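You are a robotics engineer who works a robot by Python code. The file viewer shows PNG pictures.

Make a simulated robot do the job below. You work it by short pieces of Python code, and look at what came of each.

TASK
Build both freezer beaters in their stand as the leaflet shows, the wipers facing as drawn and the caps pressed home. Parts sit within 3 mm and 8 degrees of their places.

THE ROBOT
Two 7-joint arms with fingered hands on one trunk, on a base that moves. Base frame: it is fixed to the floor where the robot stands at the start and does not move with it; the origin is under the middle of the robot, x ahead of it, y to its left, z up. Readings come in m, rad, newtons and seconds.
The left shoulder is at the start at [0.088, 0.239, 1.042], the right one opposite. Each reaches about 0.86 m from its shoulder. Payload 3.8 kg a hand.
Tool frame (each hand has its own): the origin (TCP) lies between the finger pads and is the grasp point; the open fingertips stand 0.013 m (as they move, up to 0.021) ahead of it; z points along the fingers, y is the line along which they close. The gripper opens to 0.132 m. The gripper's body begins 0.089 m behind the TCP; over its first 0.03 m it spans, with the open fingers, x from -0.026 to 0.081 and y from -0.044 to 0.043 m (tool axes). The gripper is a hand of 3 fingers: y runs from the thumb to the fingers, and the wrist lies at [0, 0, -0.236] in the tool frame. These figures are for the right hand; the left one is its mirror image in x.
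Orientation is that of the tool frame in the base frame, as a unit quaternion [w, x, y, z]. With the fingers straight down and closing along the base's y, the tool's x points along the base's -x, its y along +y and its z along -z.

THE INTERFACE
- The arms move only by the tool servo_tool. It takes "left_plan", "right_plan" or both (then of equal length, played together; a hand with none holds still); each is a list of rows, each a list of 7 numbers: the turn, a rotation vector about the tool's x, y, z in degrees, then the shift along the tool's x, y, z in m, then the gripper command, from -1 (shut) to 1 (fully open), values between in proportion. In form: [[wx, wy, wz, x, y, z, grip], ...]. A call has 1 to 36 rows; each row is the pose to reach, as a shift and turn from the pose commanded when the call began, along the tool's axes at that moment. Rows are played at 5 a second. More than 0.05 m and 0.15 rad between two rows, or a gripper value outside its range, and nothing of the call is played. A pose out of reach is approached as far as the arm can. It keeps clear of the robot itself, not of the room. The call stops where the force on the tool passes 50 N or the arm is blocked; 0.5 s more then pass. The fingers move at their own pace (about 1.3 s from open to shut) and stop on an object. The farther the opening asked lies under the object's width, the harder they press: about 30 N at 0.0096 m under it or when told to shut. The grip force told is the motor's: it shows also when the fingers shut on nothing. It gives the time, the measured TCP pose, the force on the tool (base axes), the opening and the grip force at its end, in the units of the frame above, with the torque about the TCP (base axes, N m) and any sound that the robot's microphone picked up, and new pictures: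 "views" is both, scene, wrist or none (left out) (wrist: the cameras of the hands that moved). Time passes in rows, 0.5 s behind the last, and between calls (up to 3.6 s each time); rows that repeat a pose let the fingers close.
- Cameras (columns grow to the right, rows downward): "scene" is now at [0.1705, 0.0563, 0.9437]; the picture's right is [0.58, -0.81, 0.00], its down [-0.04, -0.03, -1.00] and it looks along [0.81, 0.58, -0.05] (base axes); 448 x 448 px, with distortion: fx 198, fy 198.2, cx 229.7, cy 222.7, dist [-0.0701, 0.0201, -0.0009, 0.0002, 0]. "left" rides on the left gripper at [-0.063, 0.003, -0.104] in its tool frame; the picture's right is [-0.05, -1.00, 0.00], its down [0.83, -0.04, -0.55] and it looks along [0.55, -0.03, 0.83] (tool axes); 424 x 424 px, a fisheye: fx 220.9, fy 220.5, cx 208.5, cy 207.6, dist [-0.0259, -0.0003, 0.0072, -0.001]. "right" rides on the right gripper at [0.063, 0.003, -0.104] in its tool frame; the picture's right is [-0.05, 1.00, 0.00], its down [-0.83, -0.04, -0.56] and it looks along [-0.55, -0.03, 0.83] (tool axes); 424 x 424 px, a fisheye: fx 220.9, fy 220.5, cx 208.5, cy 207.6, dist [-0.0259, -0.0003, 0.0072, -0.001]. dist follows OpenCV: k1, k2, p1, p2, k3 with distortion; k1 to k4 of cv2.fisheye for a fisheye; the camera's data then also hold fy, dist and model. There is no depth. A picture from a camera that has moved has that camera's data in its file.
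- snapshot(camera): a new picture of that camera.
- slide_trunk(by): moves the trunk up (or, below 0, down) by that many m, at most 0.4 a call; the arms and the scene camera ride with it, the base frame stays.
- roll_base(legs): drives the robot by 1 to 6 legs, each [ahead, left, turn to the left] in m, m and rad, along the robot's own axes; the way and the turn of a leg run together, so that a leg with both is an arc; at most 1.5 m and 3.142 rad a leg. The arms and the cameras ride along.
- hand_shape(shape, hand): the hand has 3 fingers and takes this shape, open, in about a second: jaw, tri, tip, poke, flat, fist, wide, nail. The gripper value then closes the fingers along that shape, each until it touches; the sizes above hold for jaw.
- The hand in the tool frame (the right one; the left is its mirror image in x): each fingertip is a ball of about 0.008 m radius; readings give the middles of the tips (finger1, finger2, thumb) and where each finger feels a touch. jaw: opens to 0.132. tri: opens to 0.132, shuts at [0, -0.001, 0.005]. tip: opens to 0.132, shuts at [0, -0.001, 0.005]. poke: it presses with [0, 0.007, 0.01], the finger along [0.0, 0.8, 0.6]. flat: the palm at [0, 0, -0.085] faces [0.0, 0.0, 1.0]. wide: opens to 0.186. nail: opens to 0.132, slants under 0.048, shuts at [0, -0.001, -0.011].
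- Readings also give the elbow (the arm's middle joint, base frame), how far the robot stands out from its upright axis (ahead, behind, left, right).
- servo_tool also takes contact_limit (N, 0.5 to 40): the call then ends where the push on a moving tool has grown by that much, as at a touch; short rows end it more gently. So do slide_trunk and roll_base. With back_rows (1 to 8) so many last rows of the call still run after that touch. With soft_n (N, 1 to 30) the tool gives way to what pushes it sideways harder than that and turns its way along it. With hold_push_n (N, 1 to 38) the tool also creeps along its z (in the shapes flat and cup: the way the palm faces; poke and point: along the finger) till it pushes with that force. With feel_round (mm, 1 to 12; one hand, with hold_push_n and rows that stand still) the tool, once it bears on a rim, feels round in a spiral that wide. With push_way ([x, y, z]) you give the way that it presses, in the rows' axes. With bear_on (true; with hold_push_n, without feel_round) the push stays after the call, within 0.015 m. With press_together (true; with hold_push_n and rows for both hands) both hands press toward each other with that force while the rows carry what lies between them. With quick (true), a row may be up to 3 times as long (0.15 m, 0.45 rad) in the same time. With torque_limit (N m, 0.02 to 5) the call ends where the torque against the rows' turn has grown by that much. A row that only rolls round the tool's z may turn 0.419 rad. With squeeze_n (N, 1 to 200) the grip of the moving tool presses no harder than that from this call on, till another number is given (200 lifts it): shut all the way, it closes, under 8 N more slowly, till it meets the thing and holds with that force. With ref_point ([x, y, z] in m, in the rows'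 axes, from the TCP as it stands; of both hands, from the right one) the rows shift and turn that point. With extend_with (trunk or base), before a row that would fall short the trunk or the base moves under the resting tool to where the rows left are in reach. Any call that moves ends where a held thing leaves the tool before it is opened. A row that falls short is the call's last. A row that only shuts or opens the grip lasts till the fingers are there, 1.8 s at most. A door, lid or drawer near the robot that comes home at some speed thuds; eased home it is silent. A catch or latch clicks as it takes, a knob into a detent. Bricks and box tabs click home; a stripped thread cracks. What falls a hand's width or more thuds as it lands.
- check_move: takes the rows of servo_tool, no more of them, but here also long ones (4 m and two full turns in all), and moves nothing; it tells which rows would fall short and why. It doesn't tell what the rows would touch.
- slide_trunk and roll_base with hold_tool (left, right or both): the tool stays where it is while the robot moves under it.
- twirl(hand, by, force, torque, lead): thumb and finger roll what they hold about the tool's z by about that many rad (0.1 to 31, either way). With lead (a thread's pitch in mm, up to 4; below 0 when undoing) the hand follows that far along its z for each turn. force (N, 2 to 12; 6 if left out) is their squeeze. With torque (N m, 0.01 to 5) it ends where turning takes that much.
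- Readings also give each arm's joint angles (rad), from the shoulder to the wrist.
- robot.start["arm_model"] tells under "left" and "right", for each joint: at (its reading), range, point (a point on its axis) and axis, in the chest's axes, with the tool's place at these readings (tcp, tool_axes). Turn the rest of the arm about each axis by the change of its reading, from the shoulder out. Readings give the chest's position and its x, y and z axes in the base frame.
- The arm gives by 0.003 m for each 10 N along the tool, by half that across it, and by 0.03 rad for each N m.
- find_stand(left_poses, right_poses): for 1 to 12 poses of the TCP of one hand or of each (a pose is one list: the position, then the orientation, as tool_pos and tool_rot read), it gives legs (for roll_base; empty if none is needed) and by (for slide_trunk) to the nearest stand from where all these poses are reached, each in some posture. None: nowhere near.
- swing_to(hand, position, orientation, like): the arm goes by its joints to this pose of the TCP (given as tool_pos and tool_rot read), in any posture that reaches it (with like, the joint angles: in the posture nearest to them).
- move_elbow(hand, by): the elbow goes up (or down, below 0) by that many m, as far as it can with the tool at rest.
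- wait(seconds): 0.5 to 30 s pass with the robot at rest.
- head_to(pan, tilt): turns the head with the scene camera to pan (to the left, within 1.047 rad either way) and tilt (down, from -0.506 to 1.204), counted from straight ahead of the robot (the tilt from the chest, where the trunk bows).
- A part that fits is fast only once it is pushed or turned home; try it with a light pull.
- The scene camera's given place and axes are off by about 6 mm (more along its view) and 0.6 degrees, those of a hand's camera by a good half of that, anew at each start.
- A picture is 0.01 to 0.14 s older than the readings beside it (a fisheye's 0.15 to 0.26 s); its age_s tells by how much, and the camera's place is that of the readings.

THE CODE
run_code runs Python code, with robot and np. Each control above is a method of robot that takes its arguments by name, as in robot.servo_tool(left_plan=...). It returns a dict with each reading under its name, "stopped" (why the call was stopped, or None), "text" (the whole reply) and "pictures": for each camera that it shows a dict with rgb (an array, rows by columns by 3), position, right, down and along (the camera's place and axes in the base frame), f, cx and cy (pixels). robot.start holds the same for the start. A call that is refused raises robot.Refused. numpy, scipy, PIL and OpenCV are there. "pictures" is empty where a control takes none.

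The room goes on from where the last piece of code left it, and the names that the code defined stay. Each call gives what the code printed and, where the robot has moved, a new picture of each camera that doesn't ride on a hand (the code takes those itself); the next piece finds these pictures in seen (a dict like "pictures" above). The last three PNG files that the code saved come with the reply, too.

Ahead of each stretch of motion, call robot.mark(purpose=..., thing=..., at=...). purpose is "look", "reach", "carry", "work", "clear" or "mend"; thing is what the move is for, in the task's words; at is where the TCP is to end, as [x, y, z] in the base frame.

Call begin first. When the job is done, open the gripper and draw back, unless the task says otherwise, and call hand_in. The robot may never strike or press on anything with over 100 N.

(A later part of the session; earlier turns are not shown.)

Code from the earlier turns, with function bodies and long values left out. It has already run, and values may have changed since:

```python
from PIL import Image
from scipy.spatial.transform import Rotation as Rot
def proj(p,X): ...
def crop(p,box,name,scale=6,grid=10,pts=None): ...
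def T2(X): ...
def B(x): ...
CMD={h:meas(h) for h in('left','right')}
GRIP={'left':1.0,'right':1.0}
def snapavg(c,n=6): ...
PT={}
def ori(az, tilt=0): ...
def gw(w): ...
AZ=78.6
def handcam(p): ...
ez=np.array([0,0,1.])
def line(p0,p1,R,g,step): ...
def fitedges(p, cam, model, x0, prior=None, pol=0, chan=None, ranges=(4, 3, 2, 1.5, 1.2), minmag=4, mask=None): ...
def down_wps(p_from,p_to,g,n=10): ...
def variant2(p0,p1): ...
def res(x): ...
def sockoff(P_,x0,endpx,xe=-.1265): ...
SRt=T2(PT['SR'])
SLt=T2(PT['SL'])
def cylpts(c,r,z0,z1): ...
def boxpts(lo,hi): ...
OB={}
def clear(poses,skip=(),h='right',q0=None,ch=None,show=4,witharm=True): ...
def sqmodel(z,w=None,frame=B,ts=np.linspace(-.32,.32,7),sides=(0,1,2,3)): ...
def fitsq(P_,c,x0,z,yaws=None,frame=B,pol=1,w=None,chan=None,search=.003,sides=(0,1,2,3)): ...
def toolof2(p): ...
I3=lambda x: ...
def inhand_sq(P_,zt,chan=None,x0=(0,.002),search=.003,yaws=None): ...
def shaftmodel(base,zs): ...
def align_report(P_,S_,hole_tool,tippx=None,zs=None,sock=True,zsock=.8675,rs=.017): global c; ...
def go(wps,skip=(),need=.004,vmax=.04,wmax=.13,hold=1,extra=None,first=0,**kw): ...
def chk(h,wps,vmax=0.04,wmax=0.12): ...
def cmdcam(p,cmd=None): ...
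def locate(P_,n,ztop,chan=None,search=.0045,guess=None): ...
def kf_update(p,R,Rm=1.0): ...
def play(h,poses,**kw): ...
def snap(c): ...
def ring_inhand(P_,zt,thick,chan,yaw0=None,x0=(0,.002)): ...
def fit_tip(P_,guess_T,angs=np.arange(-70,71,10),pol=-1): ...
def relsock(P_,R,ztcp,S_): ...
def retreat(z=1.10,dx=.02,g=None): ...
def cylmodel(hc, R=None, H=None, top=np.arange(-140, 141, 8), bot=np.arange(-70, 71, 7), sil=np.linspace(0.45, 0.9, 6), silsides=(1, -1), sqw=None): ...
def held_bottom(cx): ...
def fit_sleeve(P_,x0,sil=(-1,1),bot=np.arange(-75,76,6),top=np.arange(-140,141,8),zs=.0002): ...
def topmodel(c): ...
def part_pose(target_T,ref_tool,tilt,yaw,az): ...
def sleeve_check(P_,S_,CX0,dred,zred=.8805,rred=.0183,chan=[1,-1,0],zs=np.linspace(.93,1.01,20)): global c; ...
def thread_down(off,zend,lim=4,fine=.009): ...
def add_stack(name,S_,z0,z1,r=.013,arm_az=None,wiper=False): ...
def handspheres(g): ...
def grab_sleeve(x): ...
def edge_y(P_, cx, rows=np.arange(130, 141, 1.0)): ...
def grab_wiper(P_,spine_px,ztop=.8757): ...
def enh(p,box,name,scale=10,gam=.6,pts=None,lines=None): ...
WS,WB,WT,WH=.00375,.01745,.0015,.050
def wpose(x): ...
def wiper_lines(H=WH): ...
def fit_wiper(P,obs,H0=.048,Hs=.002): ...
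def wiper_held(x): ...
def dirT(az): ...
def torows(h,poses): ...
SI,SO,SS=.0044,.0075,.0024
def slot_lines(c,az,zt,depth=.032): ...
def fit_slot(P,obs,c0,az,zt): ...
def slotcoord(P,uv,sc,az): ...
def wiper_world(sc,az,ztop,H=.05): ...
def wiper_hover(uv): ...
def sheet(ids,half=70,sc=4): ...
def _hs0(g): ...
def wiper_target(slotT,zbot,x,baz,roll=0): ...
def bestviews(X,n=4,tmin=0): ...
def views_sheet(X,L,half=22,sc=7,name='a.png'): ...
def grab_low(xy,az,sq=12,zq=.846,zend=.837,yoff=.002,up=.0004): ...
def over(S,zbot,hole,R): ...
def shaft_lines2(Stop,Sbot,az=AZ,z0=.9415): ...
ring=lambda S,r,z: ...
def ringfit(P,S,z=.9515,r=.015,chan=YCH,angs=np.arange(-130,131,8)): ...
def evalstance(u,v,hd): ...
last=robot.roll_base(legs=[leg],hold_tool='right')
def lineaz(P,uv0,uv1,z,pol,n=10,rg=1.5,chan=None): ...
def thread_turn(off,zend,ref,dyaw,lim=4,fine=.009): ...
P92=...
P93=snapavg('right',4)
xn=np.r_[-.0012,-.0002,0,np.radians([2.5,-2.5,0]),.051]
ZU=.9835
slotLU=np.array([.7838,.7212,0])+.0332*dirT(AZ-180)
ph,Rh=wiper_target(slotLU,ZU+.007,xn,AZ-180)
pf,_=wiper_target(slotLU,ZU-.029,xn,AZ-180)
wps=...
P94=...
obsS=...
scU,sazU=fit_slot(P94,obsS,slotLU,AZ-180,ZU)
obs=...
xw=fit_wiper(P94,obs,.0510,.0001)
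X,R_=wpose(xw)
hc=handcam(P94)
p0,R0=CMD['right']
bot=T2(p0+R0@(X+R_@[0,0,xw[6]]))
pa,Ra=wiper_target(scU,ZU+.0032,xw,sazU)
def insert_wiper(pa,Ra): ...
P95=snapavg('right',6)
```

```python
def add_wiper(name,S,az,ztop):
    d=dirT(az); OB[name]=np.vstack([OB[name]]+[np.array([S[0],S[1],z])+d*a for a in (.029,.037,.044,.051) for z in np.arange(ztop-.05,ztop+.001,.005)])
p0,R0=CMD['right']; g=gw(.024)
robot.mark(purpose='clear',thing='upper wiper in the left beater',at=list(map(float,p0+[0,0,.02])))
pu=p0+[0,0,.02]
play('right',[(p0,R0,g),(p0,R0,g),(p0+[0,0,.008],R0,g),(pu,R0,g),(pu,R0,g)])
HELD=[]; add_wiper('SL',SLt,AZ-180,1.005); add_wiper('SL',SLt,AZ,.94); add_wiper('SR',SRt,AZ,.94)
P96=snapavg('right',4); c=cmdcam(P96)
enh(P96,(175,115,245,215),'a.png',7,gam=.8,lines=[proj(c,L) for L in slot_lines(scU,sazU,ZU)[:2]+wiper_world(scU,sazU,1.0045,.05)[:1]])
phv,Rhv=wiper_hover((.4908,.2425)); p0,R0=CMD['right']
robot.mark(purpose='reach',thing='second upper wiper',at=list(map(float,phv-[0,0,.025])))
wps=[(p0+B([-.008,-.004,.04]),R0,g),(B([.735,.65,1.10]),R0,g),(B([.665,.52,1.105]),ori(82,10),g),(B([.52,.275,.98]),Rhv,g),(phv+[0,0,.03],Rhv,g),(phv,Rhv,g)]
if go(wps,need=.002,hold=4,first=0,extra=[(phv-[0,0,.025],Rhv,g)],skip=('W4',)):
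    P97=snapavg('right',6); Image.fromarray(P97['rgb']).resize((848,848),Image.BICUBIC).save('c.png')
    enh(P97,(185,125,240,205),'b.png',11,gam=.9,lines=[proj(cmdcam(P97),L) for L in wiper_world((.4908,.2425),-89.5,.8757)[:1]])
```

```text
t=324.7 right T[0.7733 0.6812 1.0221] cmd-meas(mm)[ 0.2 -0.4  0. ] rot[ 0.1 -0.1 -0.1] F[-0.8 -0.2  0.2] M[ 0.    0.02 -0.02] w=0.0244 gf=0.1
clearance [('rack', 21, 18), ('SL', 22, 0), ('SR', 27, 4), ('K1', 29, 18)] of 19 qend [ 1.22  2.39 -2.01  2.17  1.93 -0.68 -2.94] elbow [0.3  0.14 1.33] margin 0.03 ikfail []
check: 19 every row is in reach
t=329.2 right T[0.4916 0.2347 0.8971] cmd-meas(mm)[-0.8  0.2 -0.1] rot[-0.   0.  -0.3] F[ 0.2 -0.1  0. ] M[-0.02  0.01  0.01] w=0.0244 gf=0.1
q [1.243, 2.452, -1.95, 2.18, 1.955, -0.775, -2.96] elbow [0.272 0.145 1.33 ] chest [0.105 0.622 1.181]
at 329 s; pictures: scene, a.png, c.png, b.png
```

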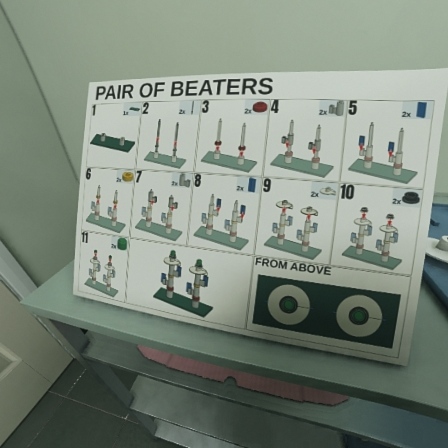

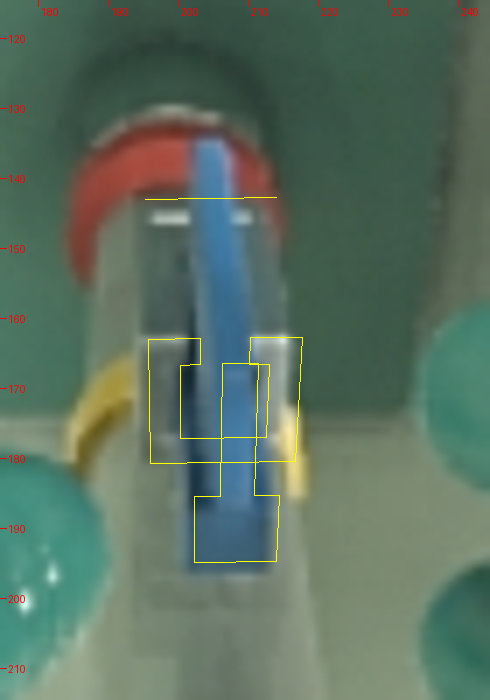

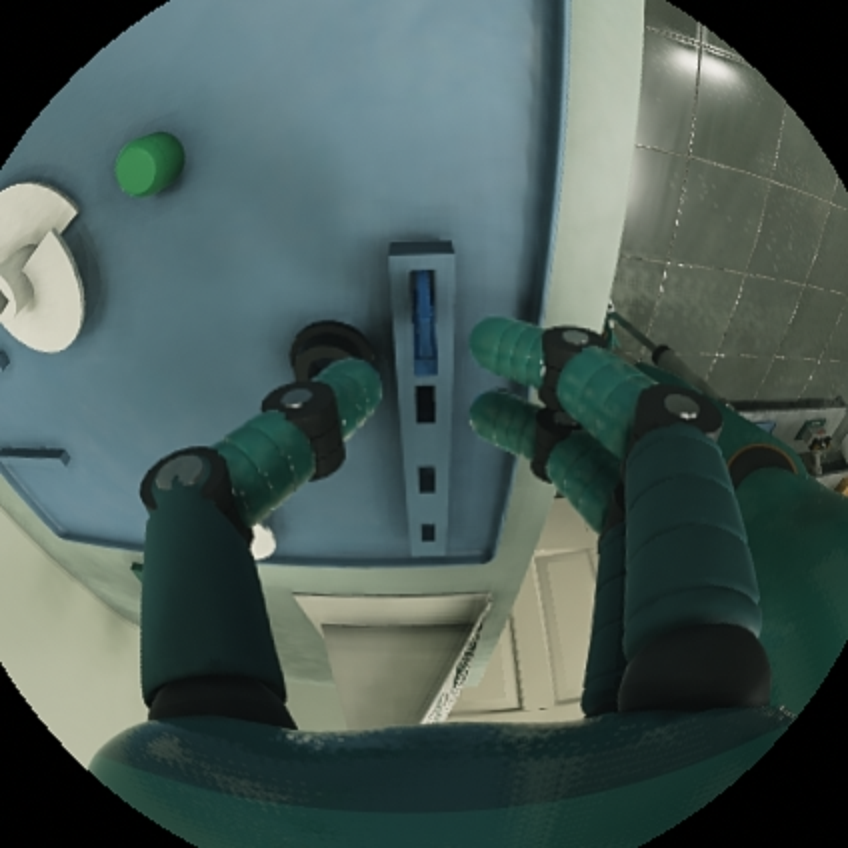

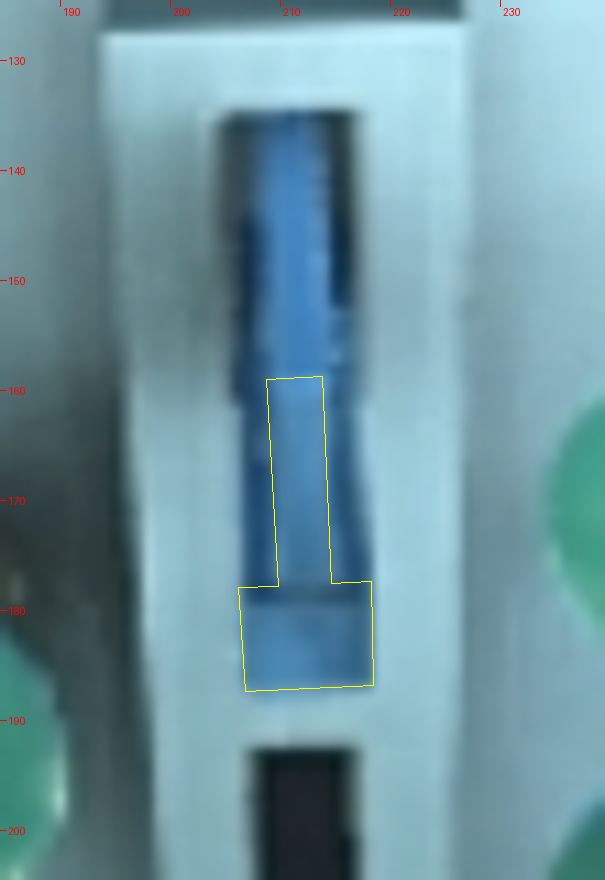

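```python
grab_wiper(P97,(212.4,184.5))
P98=snapavg('right',4); hc=handcam(P98); X,R_=wpose(np.zeros(6))
enh(P98,(185,130,245,225),'c.png',7,lines=[proj(hc,X+L@R_.T) for L in wiper_lines(.05)[:1]])
assert last['right_width']>.0015 and len(last.get('right_touch',[]))>=3
OB.pop('W4',None)
xn=np.r_[-.002,-.0007,0,np.radians([2.7,-2,1.5]),.051]; HELD=wiper_held(xn)
slotRU=np.array([.7555,.5845,0])+.0332*dirT(AZ-180)
ph,Rh=wiper_target(slotRU,ZU+.007,xn,AZ-180); pf,_=wiper_target(slotRU,ZU-.029,xn,AZ-180)
p0,R0=CMD['right']
robot.mark(purpose='carry',thing='upper wiper into the right beater',at=list(map(float,pf)))
wps=[(p0+[0,0,.045],R0,-1),(B([.58,.34,1.01]),ori(85,9),-1),(ph+B([-.02,-.04,.04]),Rh,-1),(ph+[0,0,.02],Rh,-1),(ph,Rh,-1)]
if go(wps,need=.002,first=3,hold=4):
    P99=snapavg('right',6)
    enh(P99,(185,120,235,172),'a.png',16,gam=.9)
    enh(P99,(185,175,235,227),'b.png',16,gam=.6)
```

```text
spine [0.4909 0.2441 0.8757] shift [  0.    1.6 -25.5]
t=331.9 right T[0.4905 0.2362 0.8724] cmd-meas(mm)[ 0.5  0.3 -0.8] rot[-0.   0.  -0.2] F[-0.3 -0.4 -0.6] M[ 0.04 -0.03 -0.02] w=0.0029 gf=11.8
    right_touch: [[0.0111, 0.0007, 0.0041], [-0.0111, 0.0055, 0.0056], [-0.0029, -0.0036, 0.0042]]
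[[0.0126, 0.0071, 0.0048], [-0.0118, 0.0099, 0.0056], [0.0002, -0.0094, 0.0042]]
clearance [('SR', 9, 11), ('K1', 76, 0), ('rack', 83, 0), ('leaflet', 85, 7)] of 12 qend [ 1.46  1.42 -1.17  1.46  1.83 -1.54 -2.06] elbow [0.54 0.29 1.25] margin 0.14 ikfail []
check: 15 every row is in reach
t=335.8 right T[0.7452 0.5436 1.0373] cmd-meas(mm)[ 1.2 -1.1  0.2] rot[ 0.   0.1 -0.3] F[-0.8  0.2  0.3] M[-0.01 -0.02 -0.02] w=0.0031 gf=8.7
    right_touch: [[0.0112, 0.0008, 0.0049], [-0.0125, 0.0045, 0.0045], [-0.0033, -0.0045, 0.0042]]
q [1.463, 1.419, -1.176, 1.464, 1.833, -1.531, -2.058] elbow [0.544 0.292 1.248] chest [0.105 0.623 1.181]
at 336 s; pictures: scene, c.png, a.png, b.png
```

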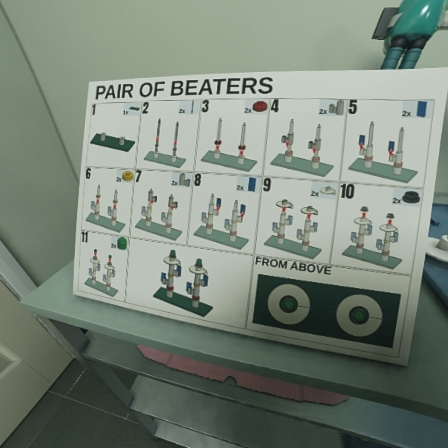

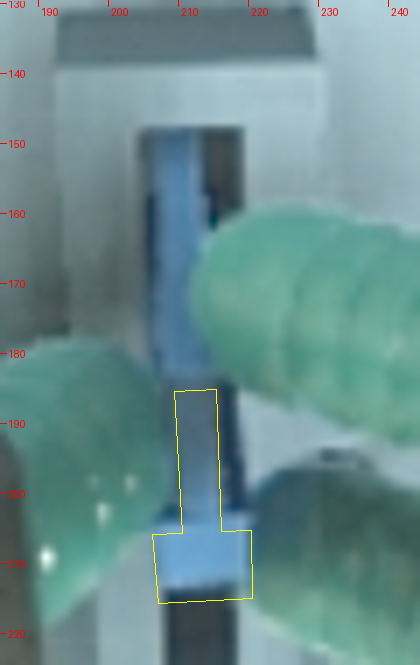

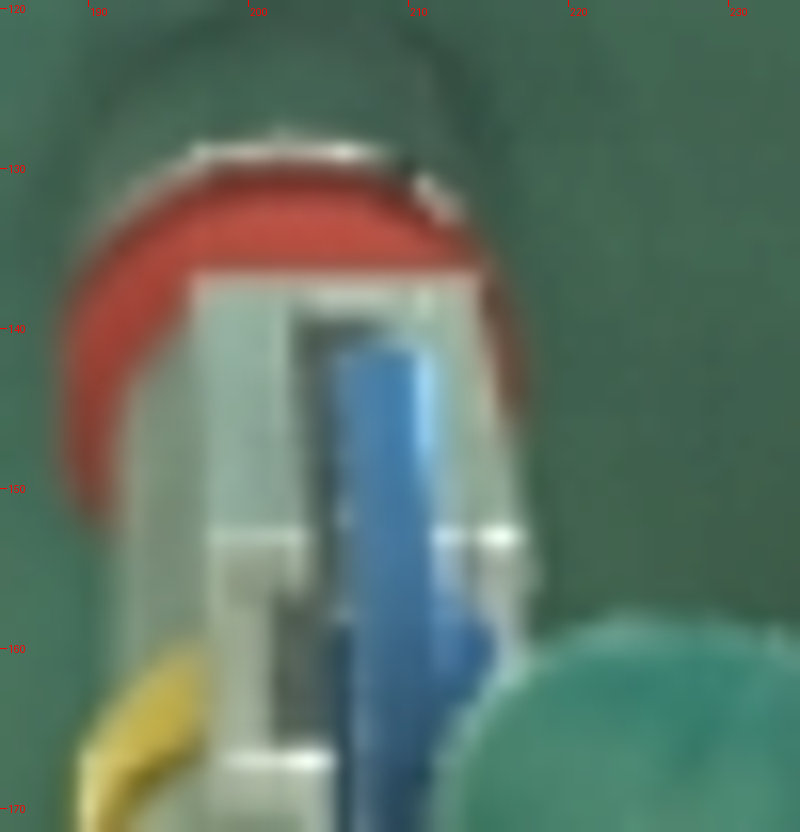

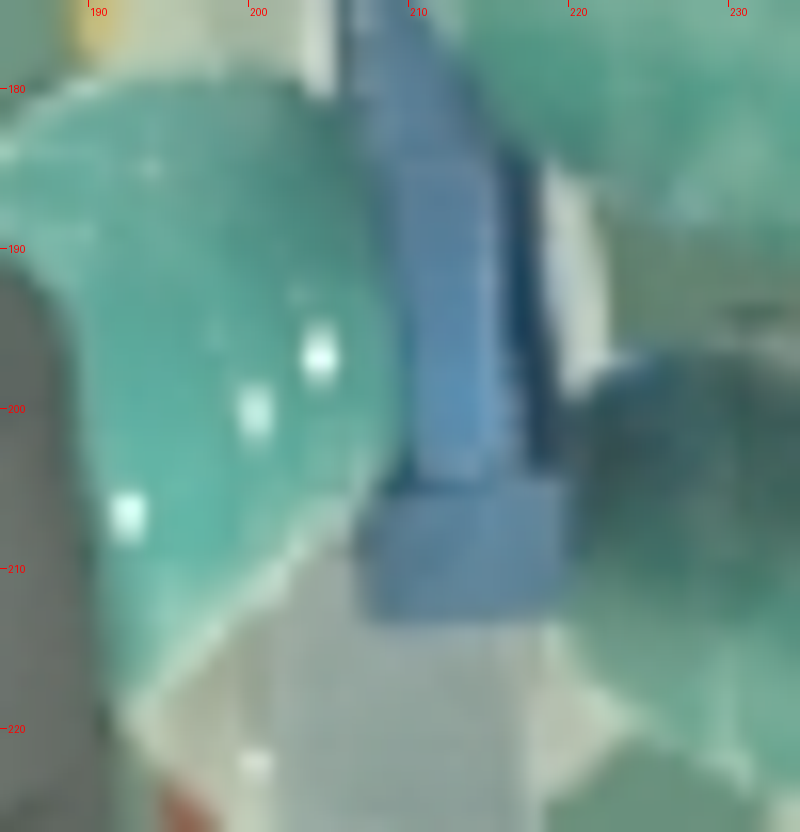

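```python
obsS=[((SO,SO,0),(197.2,153.0),.5),((SO,-SO,0),(217.7,152.5),.5),((SO,SS,0),(203.9,152.9),.5),((SI,SS,0),(204,156.6),.5),((SI,SI,0),(201.3,156.8),.5),((-SI,SI,0),(201.6,166.3),.6),
      ((SO,SO,-.032),(196.4,136.5),.5),((SO,-SO,-.032),(214.4,136.3),.5)]
scV,sazV=fit_slot(P99,obsS,slotRU,AZ-180,ZU)
obs=[((-WS,-WS,0),(207,213.7),.5),((-WS,WS,0),(220.3,213.3),.8),((WS,-WS,0),(206.6,204.8),.7),((WS,WS,0),(220.3,204.2),.6),
     ((WB,-WT,0),(209.6,184),.7),((WB,WT,0),(215.5,183.8),.6),((WB,-WT,1),(206.2,141.2),.4),((WB,WT,1),(211,141),.4),((WS,-WS,.962),(205,158.6),.5),((WS,WS,.962),(215.5,158.2),.6),((WS,-WT,0),(210.4,204.6),.5),((WS,WT,0),(216.2,204.4),.6)]
xw=fit_wiper(P99,obs,.0510,.0001); X,R_=wpose(xw); hc=handcam(P99)
p0,R0=CMD['right']; bot=T2(p0+R0@(X+R_@[0,0,xw[6]])); print('wiper bottom',bot,'slot-bottom (along,across mm)',((scV-bot)@dirT(AZ-180)*1e3).round(2),((scV-bot)@dirT(AZ-90)*1e3).round(2))
enh(P99,(185,128,240,225),'a.png',10,gam=.8,lines=[proj(cmdcam(P99),L) for L in slot_lines(scV,sazV,scV[2])]+[proj(hc,X+L@R_.T) for L in wiper_lines(xw[6])])
pa,Ra=wiper_target(scV,ZU+.0032,xw,sazV); print((T2(pa-p0)*1e3).round(1),Rot.from_matrix(R0.T@Ra).as_rotvec(degrees=True))
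```

```text
slot T [0.7483 0.5519] d [-0.6  -0.02  0.07] yaw -1.28 rms 0.38
shift mm [0.23 0.02 0.78] rot deg [ 1.16 -1.1  -0.04] H 0.051 rms 0.73
wiper bottom [0.74614867 0.5496637  0.9892674 ] slot-bottom (along,across mm) -2.66 1.69
[ 0.4  1.9 -2.7] [ 1.93981309 -0.95979989  2.57021121]
at 336 s; pictures: a.png
```

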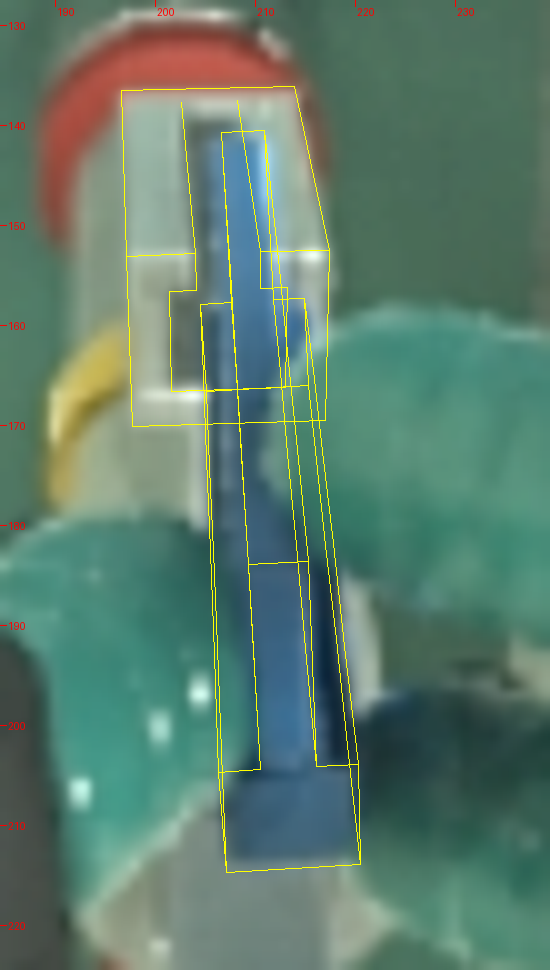

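```python
insert_wiper(pa,Ra)
P100=snapavg('right',6); enh(P100,(180,125,250,225),'b.png',7,gam=.8)
for n in ('A1','A2'):
    L=bestviews(PT[n],8,tmin=170); print(n,[(i,t) for d,i,uv,t in L])
    views_sheet(PT[n]-[0,0,.015],L,55,3,name=n+'.png')
```

```text
t=339.2 right T[0.7464 0.5463 1.0051] cmd-meas(mm)[ 0.2 -1.8  0. ] rot[0.  0.1 0. ] F[ 0.3 -1.3  2. ] M[ 0.    0.02 -0.01] w=0.0033 gf=10.3
    right_touch: [[0.0109, 0.0022, 0.0055], [-0.0118, 0.0039, 0.0052], [-0.0021, -0.0036, 0.0038]]
    stopped in row 13 (right hand): the force on the tool changed by as much as was asked; the commanded pose now lies on the row's line, as far along as the tool got
went down 29.5 mm
A1 [(69, 176), (70, 176), (67, 171), (68, 174), (89, 256), (75, 196), (88, 250), (87, 248)]
A2 [(91, 263), (90, 261), (85, 239), (86, 244), (80, 217), (81, 221), (87, 248), (88, 250)]
at 339 s; pictures: scene, b.png, A1.png, A2.png
```

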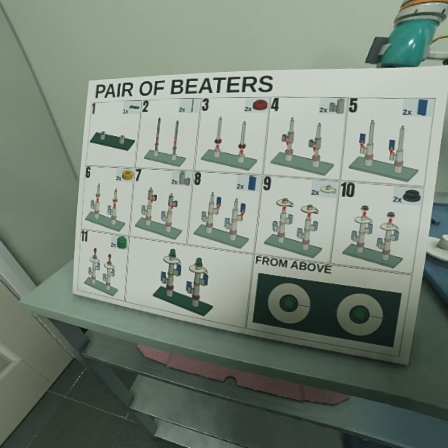

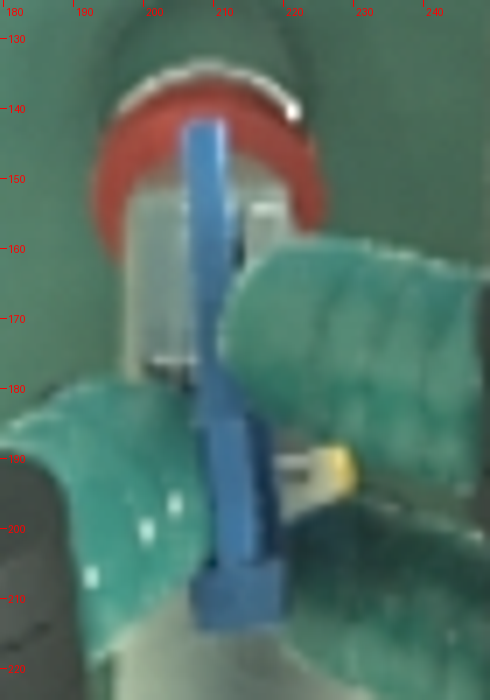

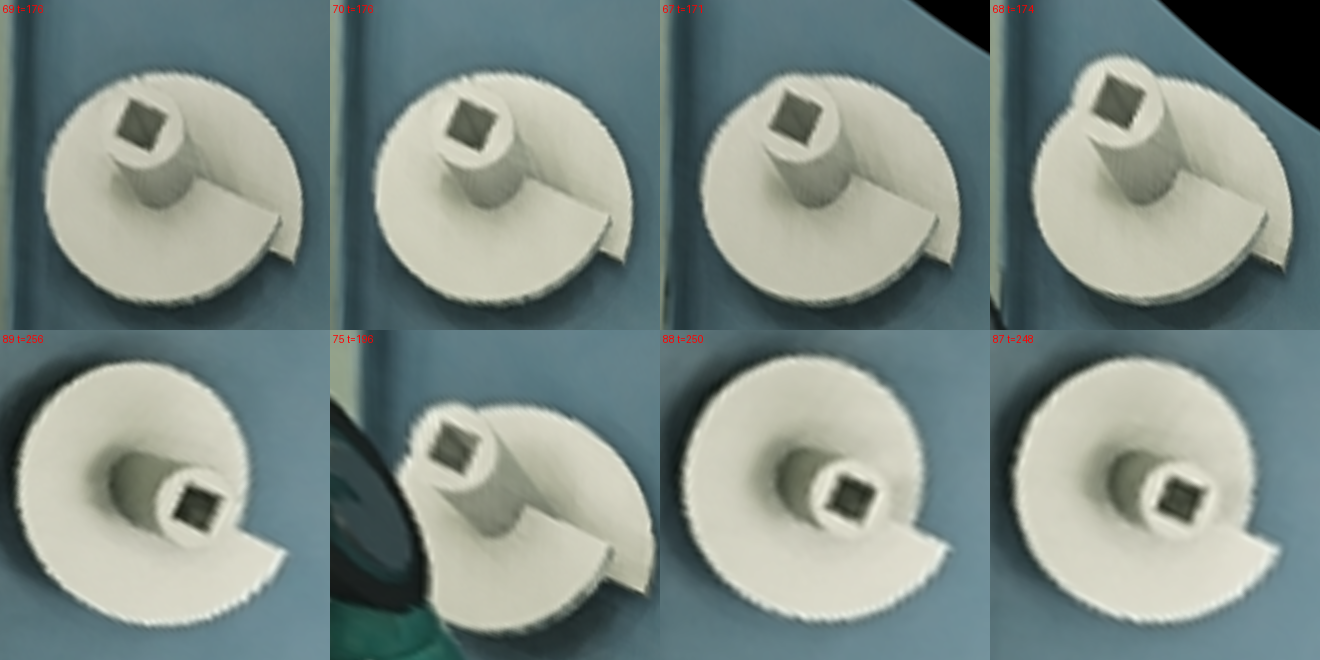

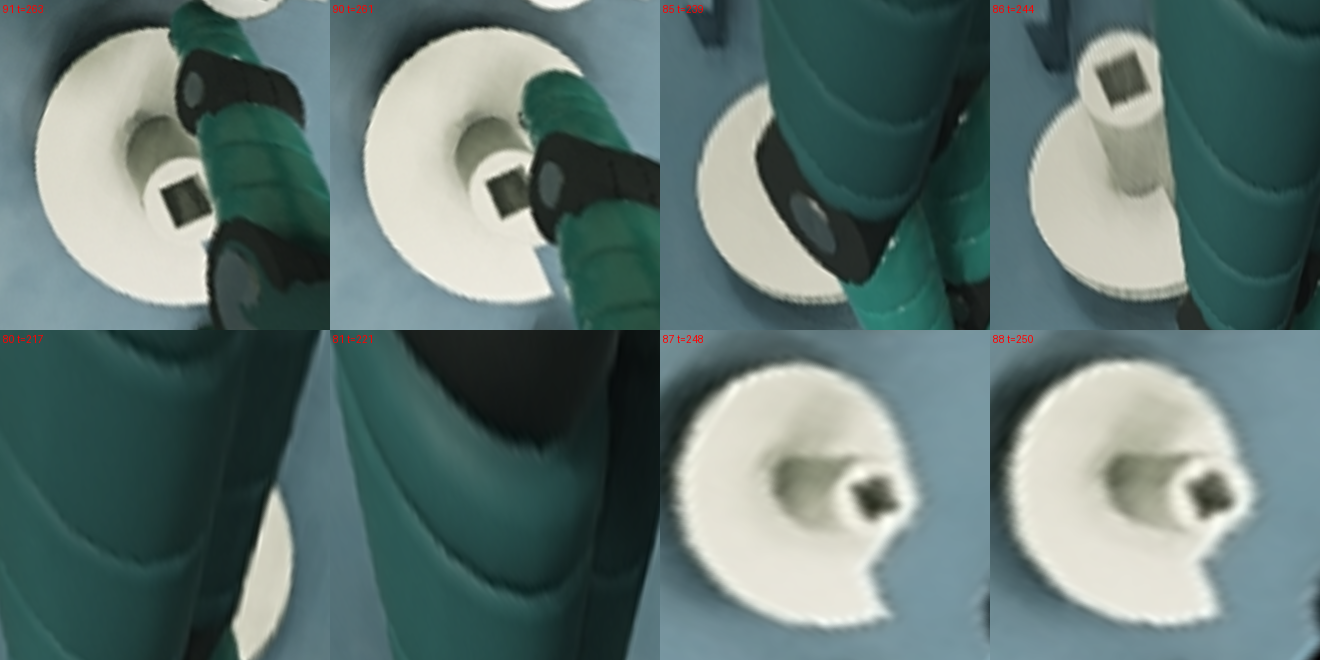

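```python
p0,R0=CMD['right']; g=gw(.024)
robot.mark(purpose='clear',thing='upper wiper in the right beater',at=list(map(float,p0+[0,0,.02])))
pu=p0+[0,0,.02]
play('right',[(p0,R0,g),(p0,R0,g),(p0+[0,0,.008],R0,g),(pu,R0,g),(pu,R0,g)])
HELD=[]; add_wiper('SR',SRt,AZ-180,1.005)
P101=snapavg('right',4); c=cmdcam(P101)
enh(P101,(175,115,245,215),'a.png',7,gam=.8,lines=[proj(c,L) for L in slot_lines(scV,sazV,ZU)[:2]+wiper_world(scV,sazV,1.0045,.05)[:1]])
a1=T2(PT['A1']); Rp=ori(64.7); g1=gw(.040); phv=B([a1[0],a1[1],.890])-Rp@[0,.002,0]; p0,R0=CMD['right']
robot.mark(purpose='reach',thing='first auger',at=list(map(float,[phv[0],phv[1],.862])))
wps=[(p0+B([-.008,-.015,.02]),R0,g),(B([.69,.46,1.02]),ori(72,5),g1),(phv+[0,0,.04],Rp,g1),(phv,Rp,g1)]
if go(wps,need=.002,hold=4,extra=[(phv-[0,0,.028],Rp,g1)],skip=('A1',)):
    P102=snapavg('right',6); Image.fromarray(P102['rgb']).resize((848,848),Image.BICUBIC).save('c.png')
    x,t=locate(P102,'A1',.862)
    crop(P102,(135,85,295,245),'b.png',6,pts=t)
```

```text
t=341.2 right T[0.7482 0.5432 1.0252] cmd-meas(mm)[-1.5  1.5 -0.1] rot[-0.1  0.1  0. ] F[-0.3 -0.4  0.4] M[-0.01  0.   -0.01] w=0.024 gf=0.1
clearance [('SR', 22, 0), ('rim', 36, 9), ('leaflet', 78, 3), ('rack', 93, 9)] of 10 qend [ 1.09  1.77 -1.42  1.97  1.62 -1.03 -1.72] elbow [0.47 0.2  1.25] margin 0.51 ikfail []
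check: 10 every row is in reach
t=343.8 right T[0.6415 0.3945 0.8896] cmd-meas(mm)[-1.9 -0.1  0.4] rot[-0.  -0.2 -0. ] F[-0.6  0.4 -0.2] M[-0.   -0.01  0.01] w=0.0401 gf=0.1
q [1.073, 1.808, -1.325, 1.986, 1.663, -1.101, -1.745] elbow [0.465 0.194 1.26 ] chest [0.106 0.622 1.182]
A1 [636.6 395.8] yaw 63.8 w 12.8 e 0.07
at 344 s; pictures: scene, a.png, c.png, b.png
```

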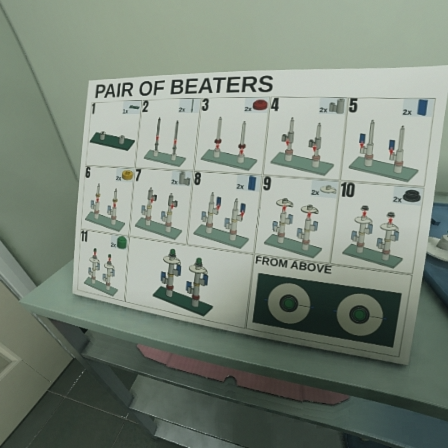

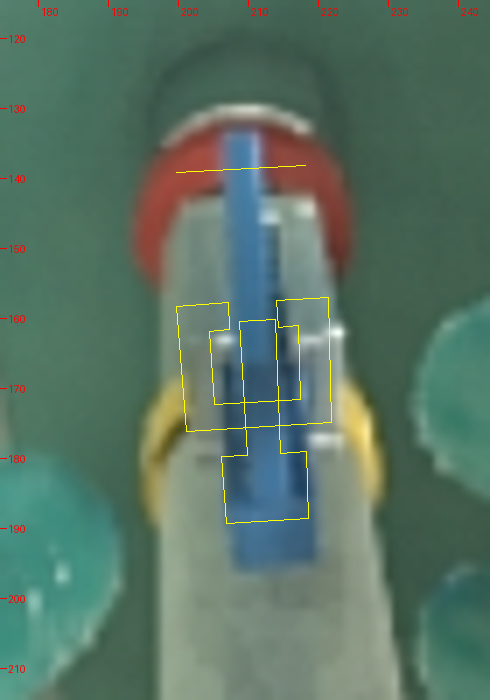

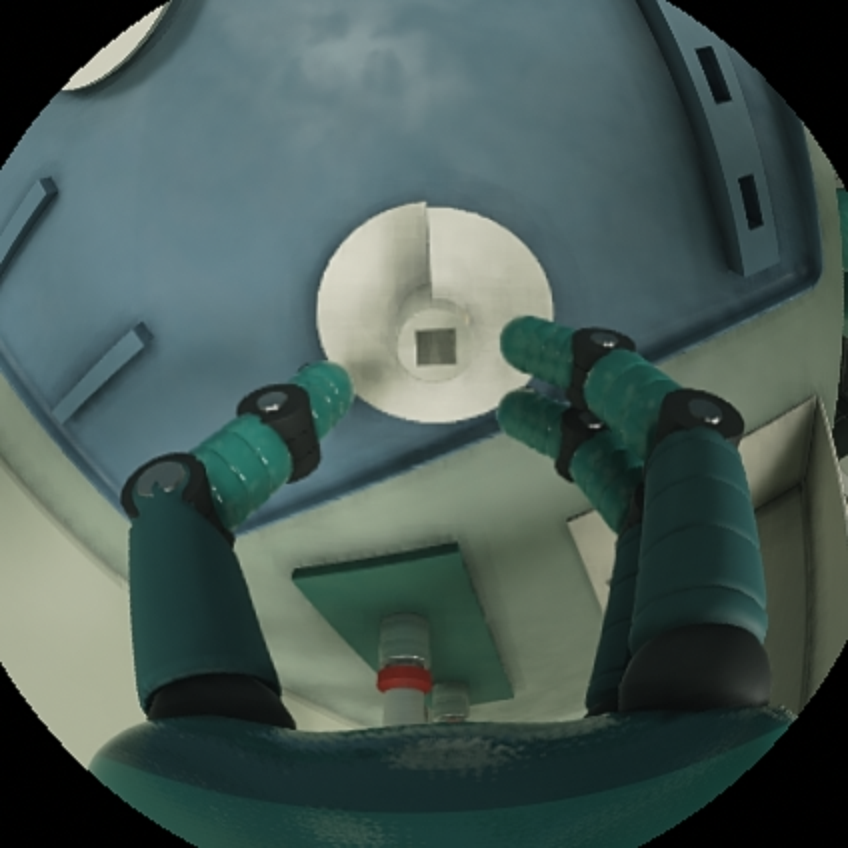

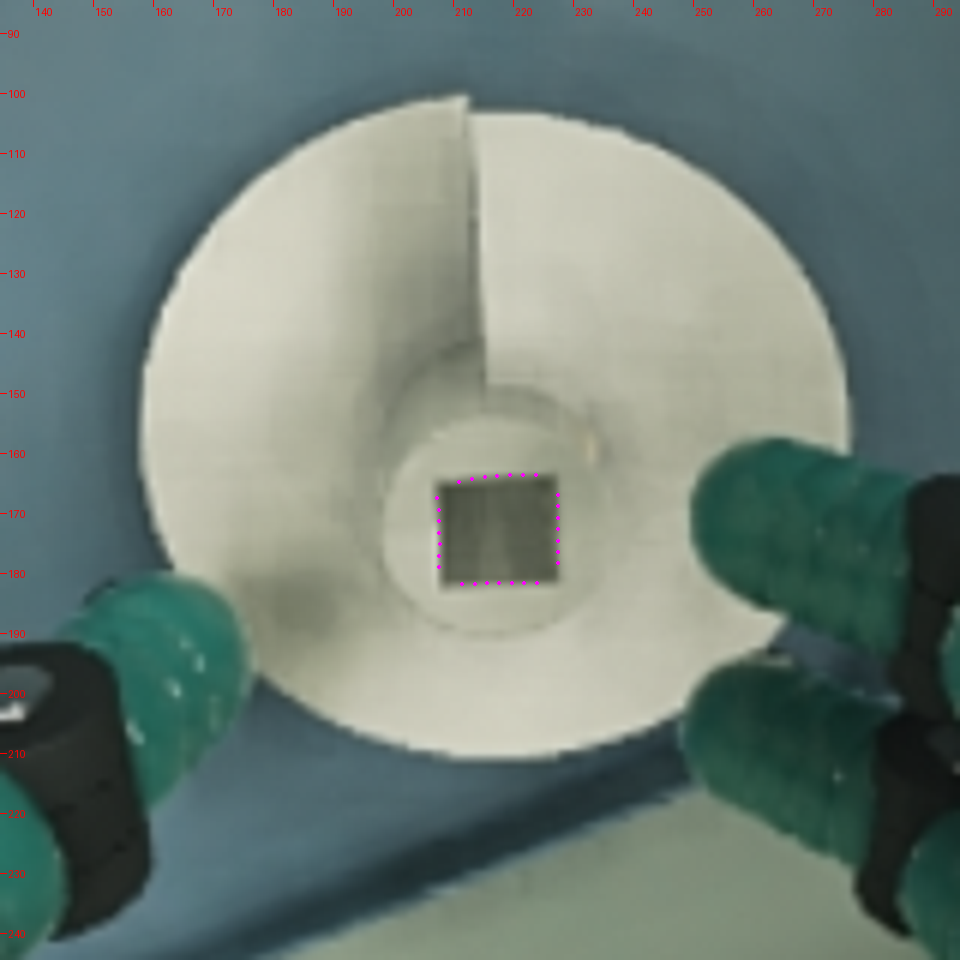

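```python
def helixpts(th,Rf,d0,pitch,tk,camxy):
    # auger frame: origin hub top, z down, x toward the step, y = tool +y
    a=np.radians(th); n=np.c_[np.cos(a),np.sin(a),0*a]; P=n*Rf; P[:,2]=d0+pitch*np.array(th)/360
    near=np.sum((camxy-P[:,:2])*n[:,:2],1)>0; P[near,2]+=tk
    return P,n
def augermodel(cam,th,shape=None,hole=True):
    def parts(x):
        Rr=Rot.from_rotvec([x[3],x[4],0]).as_matrix()@Rot.from_rotvec([0,0,x[5]]).as_matrix(); sh=x[6:10] if shape is None else shape
        P,N=helixpts(th,*sh,(Rr.T@(cam['position']-x[:3]))[:2]); Tn=np.cross(N,ez)
        s=np.linspace(-.0042,.0042,6)
        for k in range(4):
            n=np.array([np.cos(k*np.pi/2),np.sin(k*np.pi/2),0]); t=np.cross(n,ez)
            P=np.vstack([P,n*.0064+np.outer(s,t)]); N=np.vstack([N,np.tile(-n,(6,1))]); Tn=np.vstack([Tn,np.tile(t,(6,1))])
        return x[:3]+P@Rr.T,N@Rr.T,Tn@Rr.T
    m=lambda x: parts(x)[:2]; m.tan=lambda x: parts(x)[2]; return m
hc=handcam(P102); zt=CMD['right'][0][2]-.862; xs,_=inhand_sq(P102,zt,x0=(0,.003),yaws=[-3,0,3])
th=np.r_[np.arange(5,80,5),np.arange(135,225,5),np.arange(262,358,5)]
x0=np.r_[xs[0],xs[1],zt,0,0,xs[2],.042,.011,.018,.003]
xa,e,t=fitedges(P102,hc,augermodel(hc,th),x0,prior=[.002,.002,.00002,.002,.002,.05,.003,.005,.005,.0005],pol=-1,ranges=(5,3,2,1.5,1.2))
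print((xa[[0,1,2,6,7,8,9]]*1e3).round(2),np.degrees(xa[3:6]).round(2),e)
crop(P102,(135,85,295,245),'b.png',6,pts=t)
# hub foot on the flight
for d in (.008,.010,.012,.026,.030): print(d,proj(hc,xa[:3]+[.0122,0,d]).round(1))
print(proj(hc,xa[:3]+[.0122,0,0]),proj(hc,xa[:3]+[-.0122,0,0]),proj(hc,xa[:3]+[0,-.0122,0]))
```

```text
in hand [ 0.23  3.67 12.8 ] 0.9 0.07
[ 0.21  3.65 27.72 43.78 10.71 19.57  2.51] [0.59 0.04 1.  ] 0.09672897982312183
0.008 [216.4 151.3]
0.01 [216.3 150.3]
0.012 [216.2 149.4]
0.026 [215.5 143.5]
0.03 [215.3 141.9]
[216.88503205 155.38132576] [218.11720868 189.46193416] [198.67908991 173.92362917]
at 344 s; pictures: b.png
```

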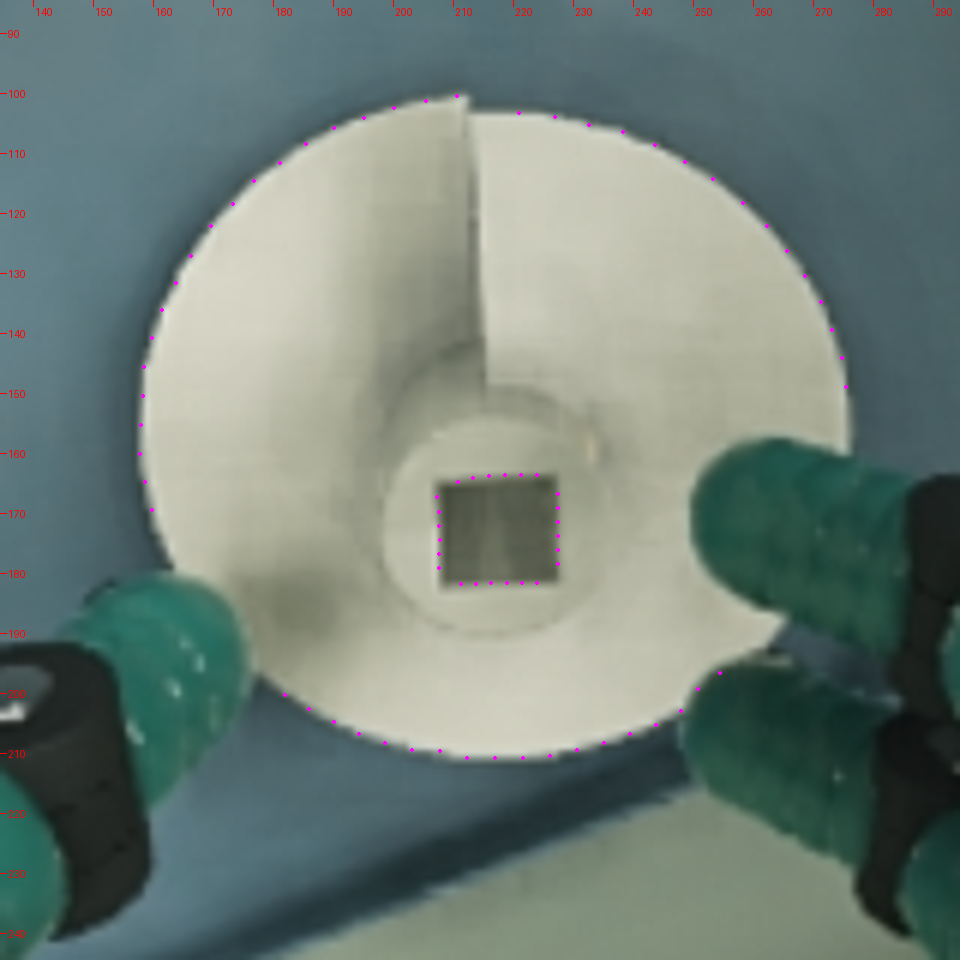

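```python
ASH=xa[6:10].copy()
def grab_hub(xa,sq=20,dz=0.):
    p0,R0=CMD['right']; p1=p0+R0@[xa[0],xa[1]-.0018,0]; p2=p1-[0,0,xa[2]+dz]; g=GRIP['right']
    play('right',[((p0+p1)/2*.8+p2*.2,R0,g),(p1*.55+p2*.45,R0,g),(p1*.2+p2*.8,R0,g),(p2,R0,g),(p2,R0,g),(p2,R0,-1.),(p2,R0,-1.)],squeeze_n=sq); print(last['right_fingertips'])
def fit_auger(P,x0,th,zs=.00002,ts=.05,pol=-1,chan=None,shape=None):
    hc=handcam(P); xa,e,t=fitedges(P,hc,augermodel(hc,th,ASH if shape is None else shape),x0,prior=[.002,.002,zs,ts,ts,.1],pol=pol,chan=chan,ranges=(4,3,2,1.5,1.2),minmag=2)
    print('auger top',(xa[:3]*1e3).round(2),'rot',np.degrees(xa[3:6]).round(2),'foot',(afoot(xa)*1e3).round(2),round(e,2)); return xa,t
def afoot(xa): return xa[:3]+Rot.from_rotvec([xa[3],xa[4],0]).as_matrix()@[0,0,.036]
grab_hub(xa)
P103=snapavg('right',6)
thH=np.r_[np.arange(5,62,4),np.arange(150,215,4),np.arange(285,358,4)]
xb,t=fit_auger(P103,[0,.002,0,0,0,xa[5]],thH,zs=.001)
crop(P103,(130,85,305,250),'b.png',5,pts=t)
```

```text
t=346.6 right T[0.6382 0.3957 0.8609] cmd-meas(mm)[ 0.1 -0.7  1.1] rot[-0.  -0.1 -0. ] F[0.1 0.4 0.1] M[0.   0.01 0.01] w=0.0182 gf=19.8
    right_touch: [[0.0083, 0.0117, 0.005], [-0.0088, 0.0118, 0.0046], [-0.0004, -0.0099, 0.0046]]
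[[0.0119, 0.016, 0.0047], [-0.0122, 0.0177, 0.005], [0.0006, -0.0164, 0.0034]]
auger top [-0.87  2.89 -0.35] rot [ 3.43  0.2  -0.62] foot [-0.74  0.74 35.58] 0.11
at 347 s; pictures: scene, b.png
```

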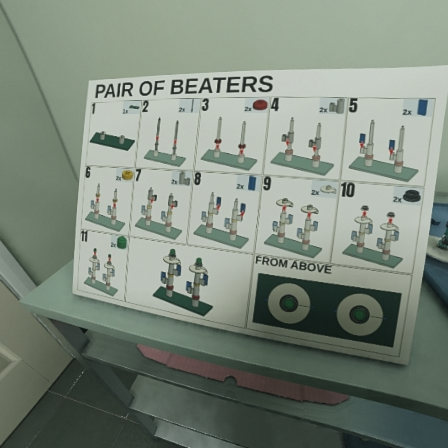

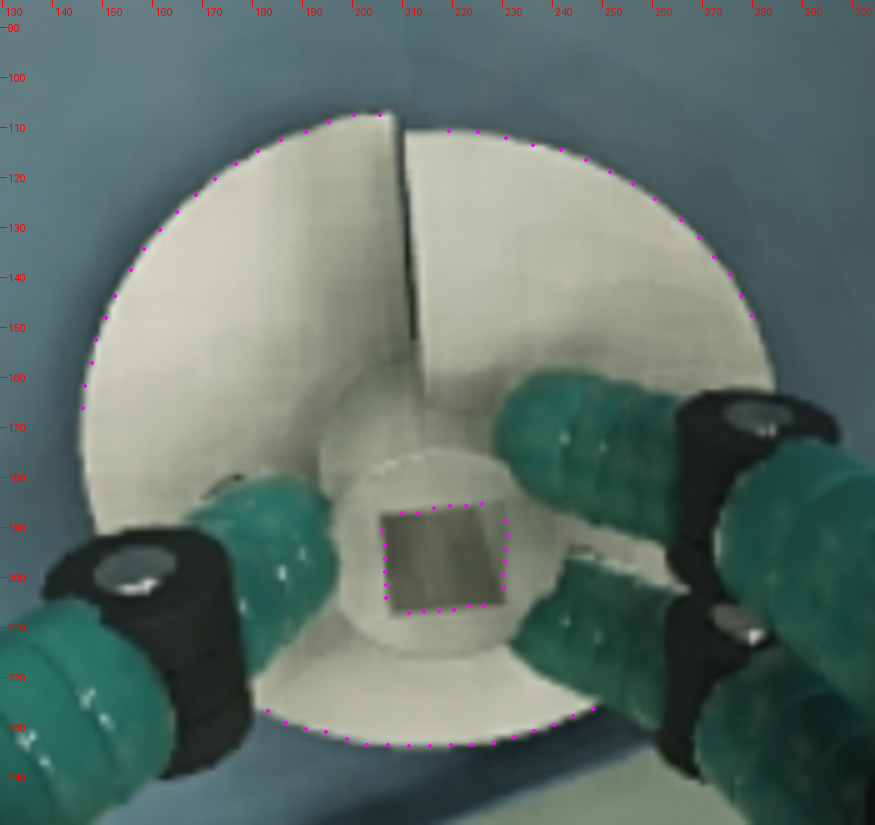

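```python
OB.pop('A1',None)
def auger_held(xa): return [[xa[0]+r*np.cos(a),xa[1]+r*np.sin(a),.012+.02*a/6.283,.005] for r in (.025,.04) for a in np.linspace(0,6.28,24)]+[[xa[0],xa[1],.024,.012]]
HELD=auger_held(xb); tipL=np.array([.7822,.7232])
pp,Rp=part_pose([tipL[0],tipL[1],1.0708+.008],afoot(xb),xb[3:5],xb[5],AZ); pp=pp+ori(AZ)@[-.018,.052,0]
pf,_=part_pose([tipL[0],tipL[1],1.006],afoot(xb),xb[3:5],xb[5],AZ)
p0,R0=CMD['right']
robot.mark(purpose='carry',thing='auger onto the left shaft',at=list(map(float,pf)))
wps=[(p0+[0,0,.06],R0,-1),(B([.665,.47,1.07]),ori(73),-1),(B([.70,.58,1.135]),Rp,-1),(pp+B([-.005,-.04,.012]),Rp,-1),(pp,Rp,-1)]
if go(wps,need=0.002,first=2,hold=4):
    P104=snapavg('right',6); xc,t=fit_auger(P104,xb,thH,zs=.0005,chan=[1,0,0])
    crop(P104,(100,40,305,250),'b.png',4,pts=t)
    c=cmdcam(P104); uv=proj(c,B([tipL[0],tipL[1],1.06])).astype(int); print(uv)
    enh(P104,(uv[0]-25,uv[1]-80,uv[0]+50,uv[1]+22),'a.png',9,gam=.9)
```

```text
clearance [('SL', 12, 12), ('SR', 28, 6), ('leaflet', 56, 5), ('rim', 82, 0)] of 13 qend [ 1.81  0.72 -1.17  0.77  1.66 -1.85 -1.94] elbow [0.56 0.53 1.27] margin 0.11 ikfail []
check: 15 every row is in reach
t=350.5 right T[0.7377 0.7499 1.1127] cmd-meas(mm)[-0.3 -0.2  1.6] rot[-0.1  0.   0.2] F[ 0.2 -0.1 -0.3] M[-0.02  0.02  0.02] w=0.018 gf=20.3
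    right_touch: [[0.0074, 0.0112, 0.0038], [-0.009, 0.0118, 0.0051], [-0.001, -0.0117, 0.0041]]
q [1.813, 0.726, -1.189, 0.777, 1.676, -1.845, -1.936] elbow [0.563 0.523 1.274] chest [0.106 0.622 1.182]
auger top [-1.03  2.75 -0.75] rot [ 3.43  0.41 -2.75] foot [-0.77  0.59 35.18] 0.13
[138 145]
at 351 s; pictures: scene, b.png, a.png
```

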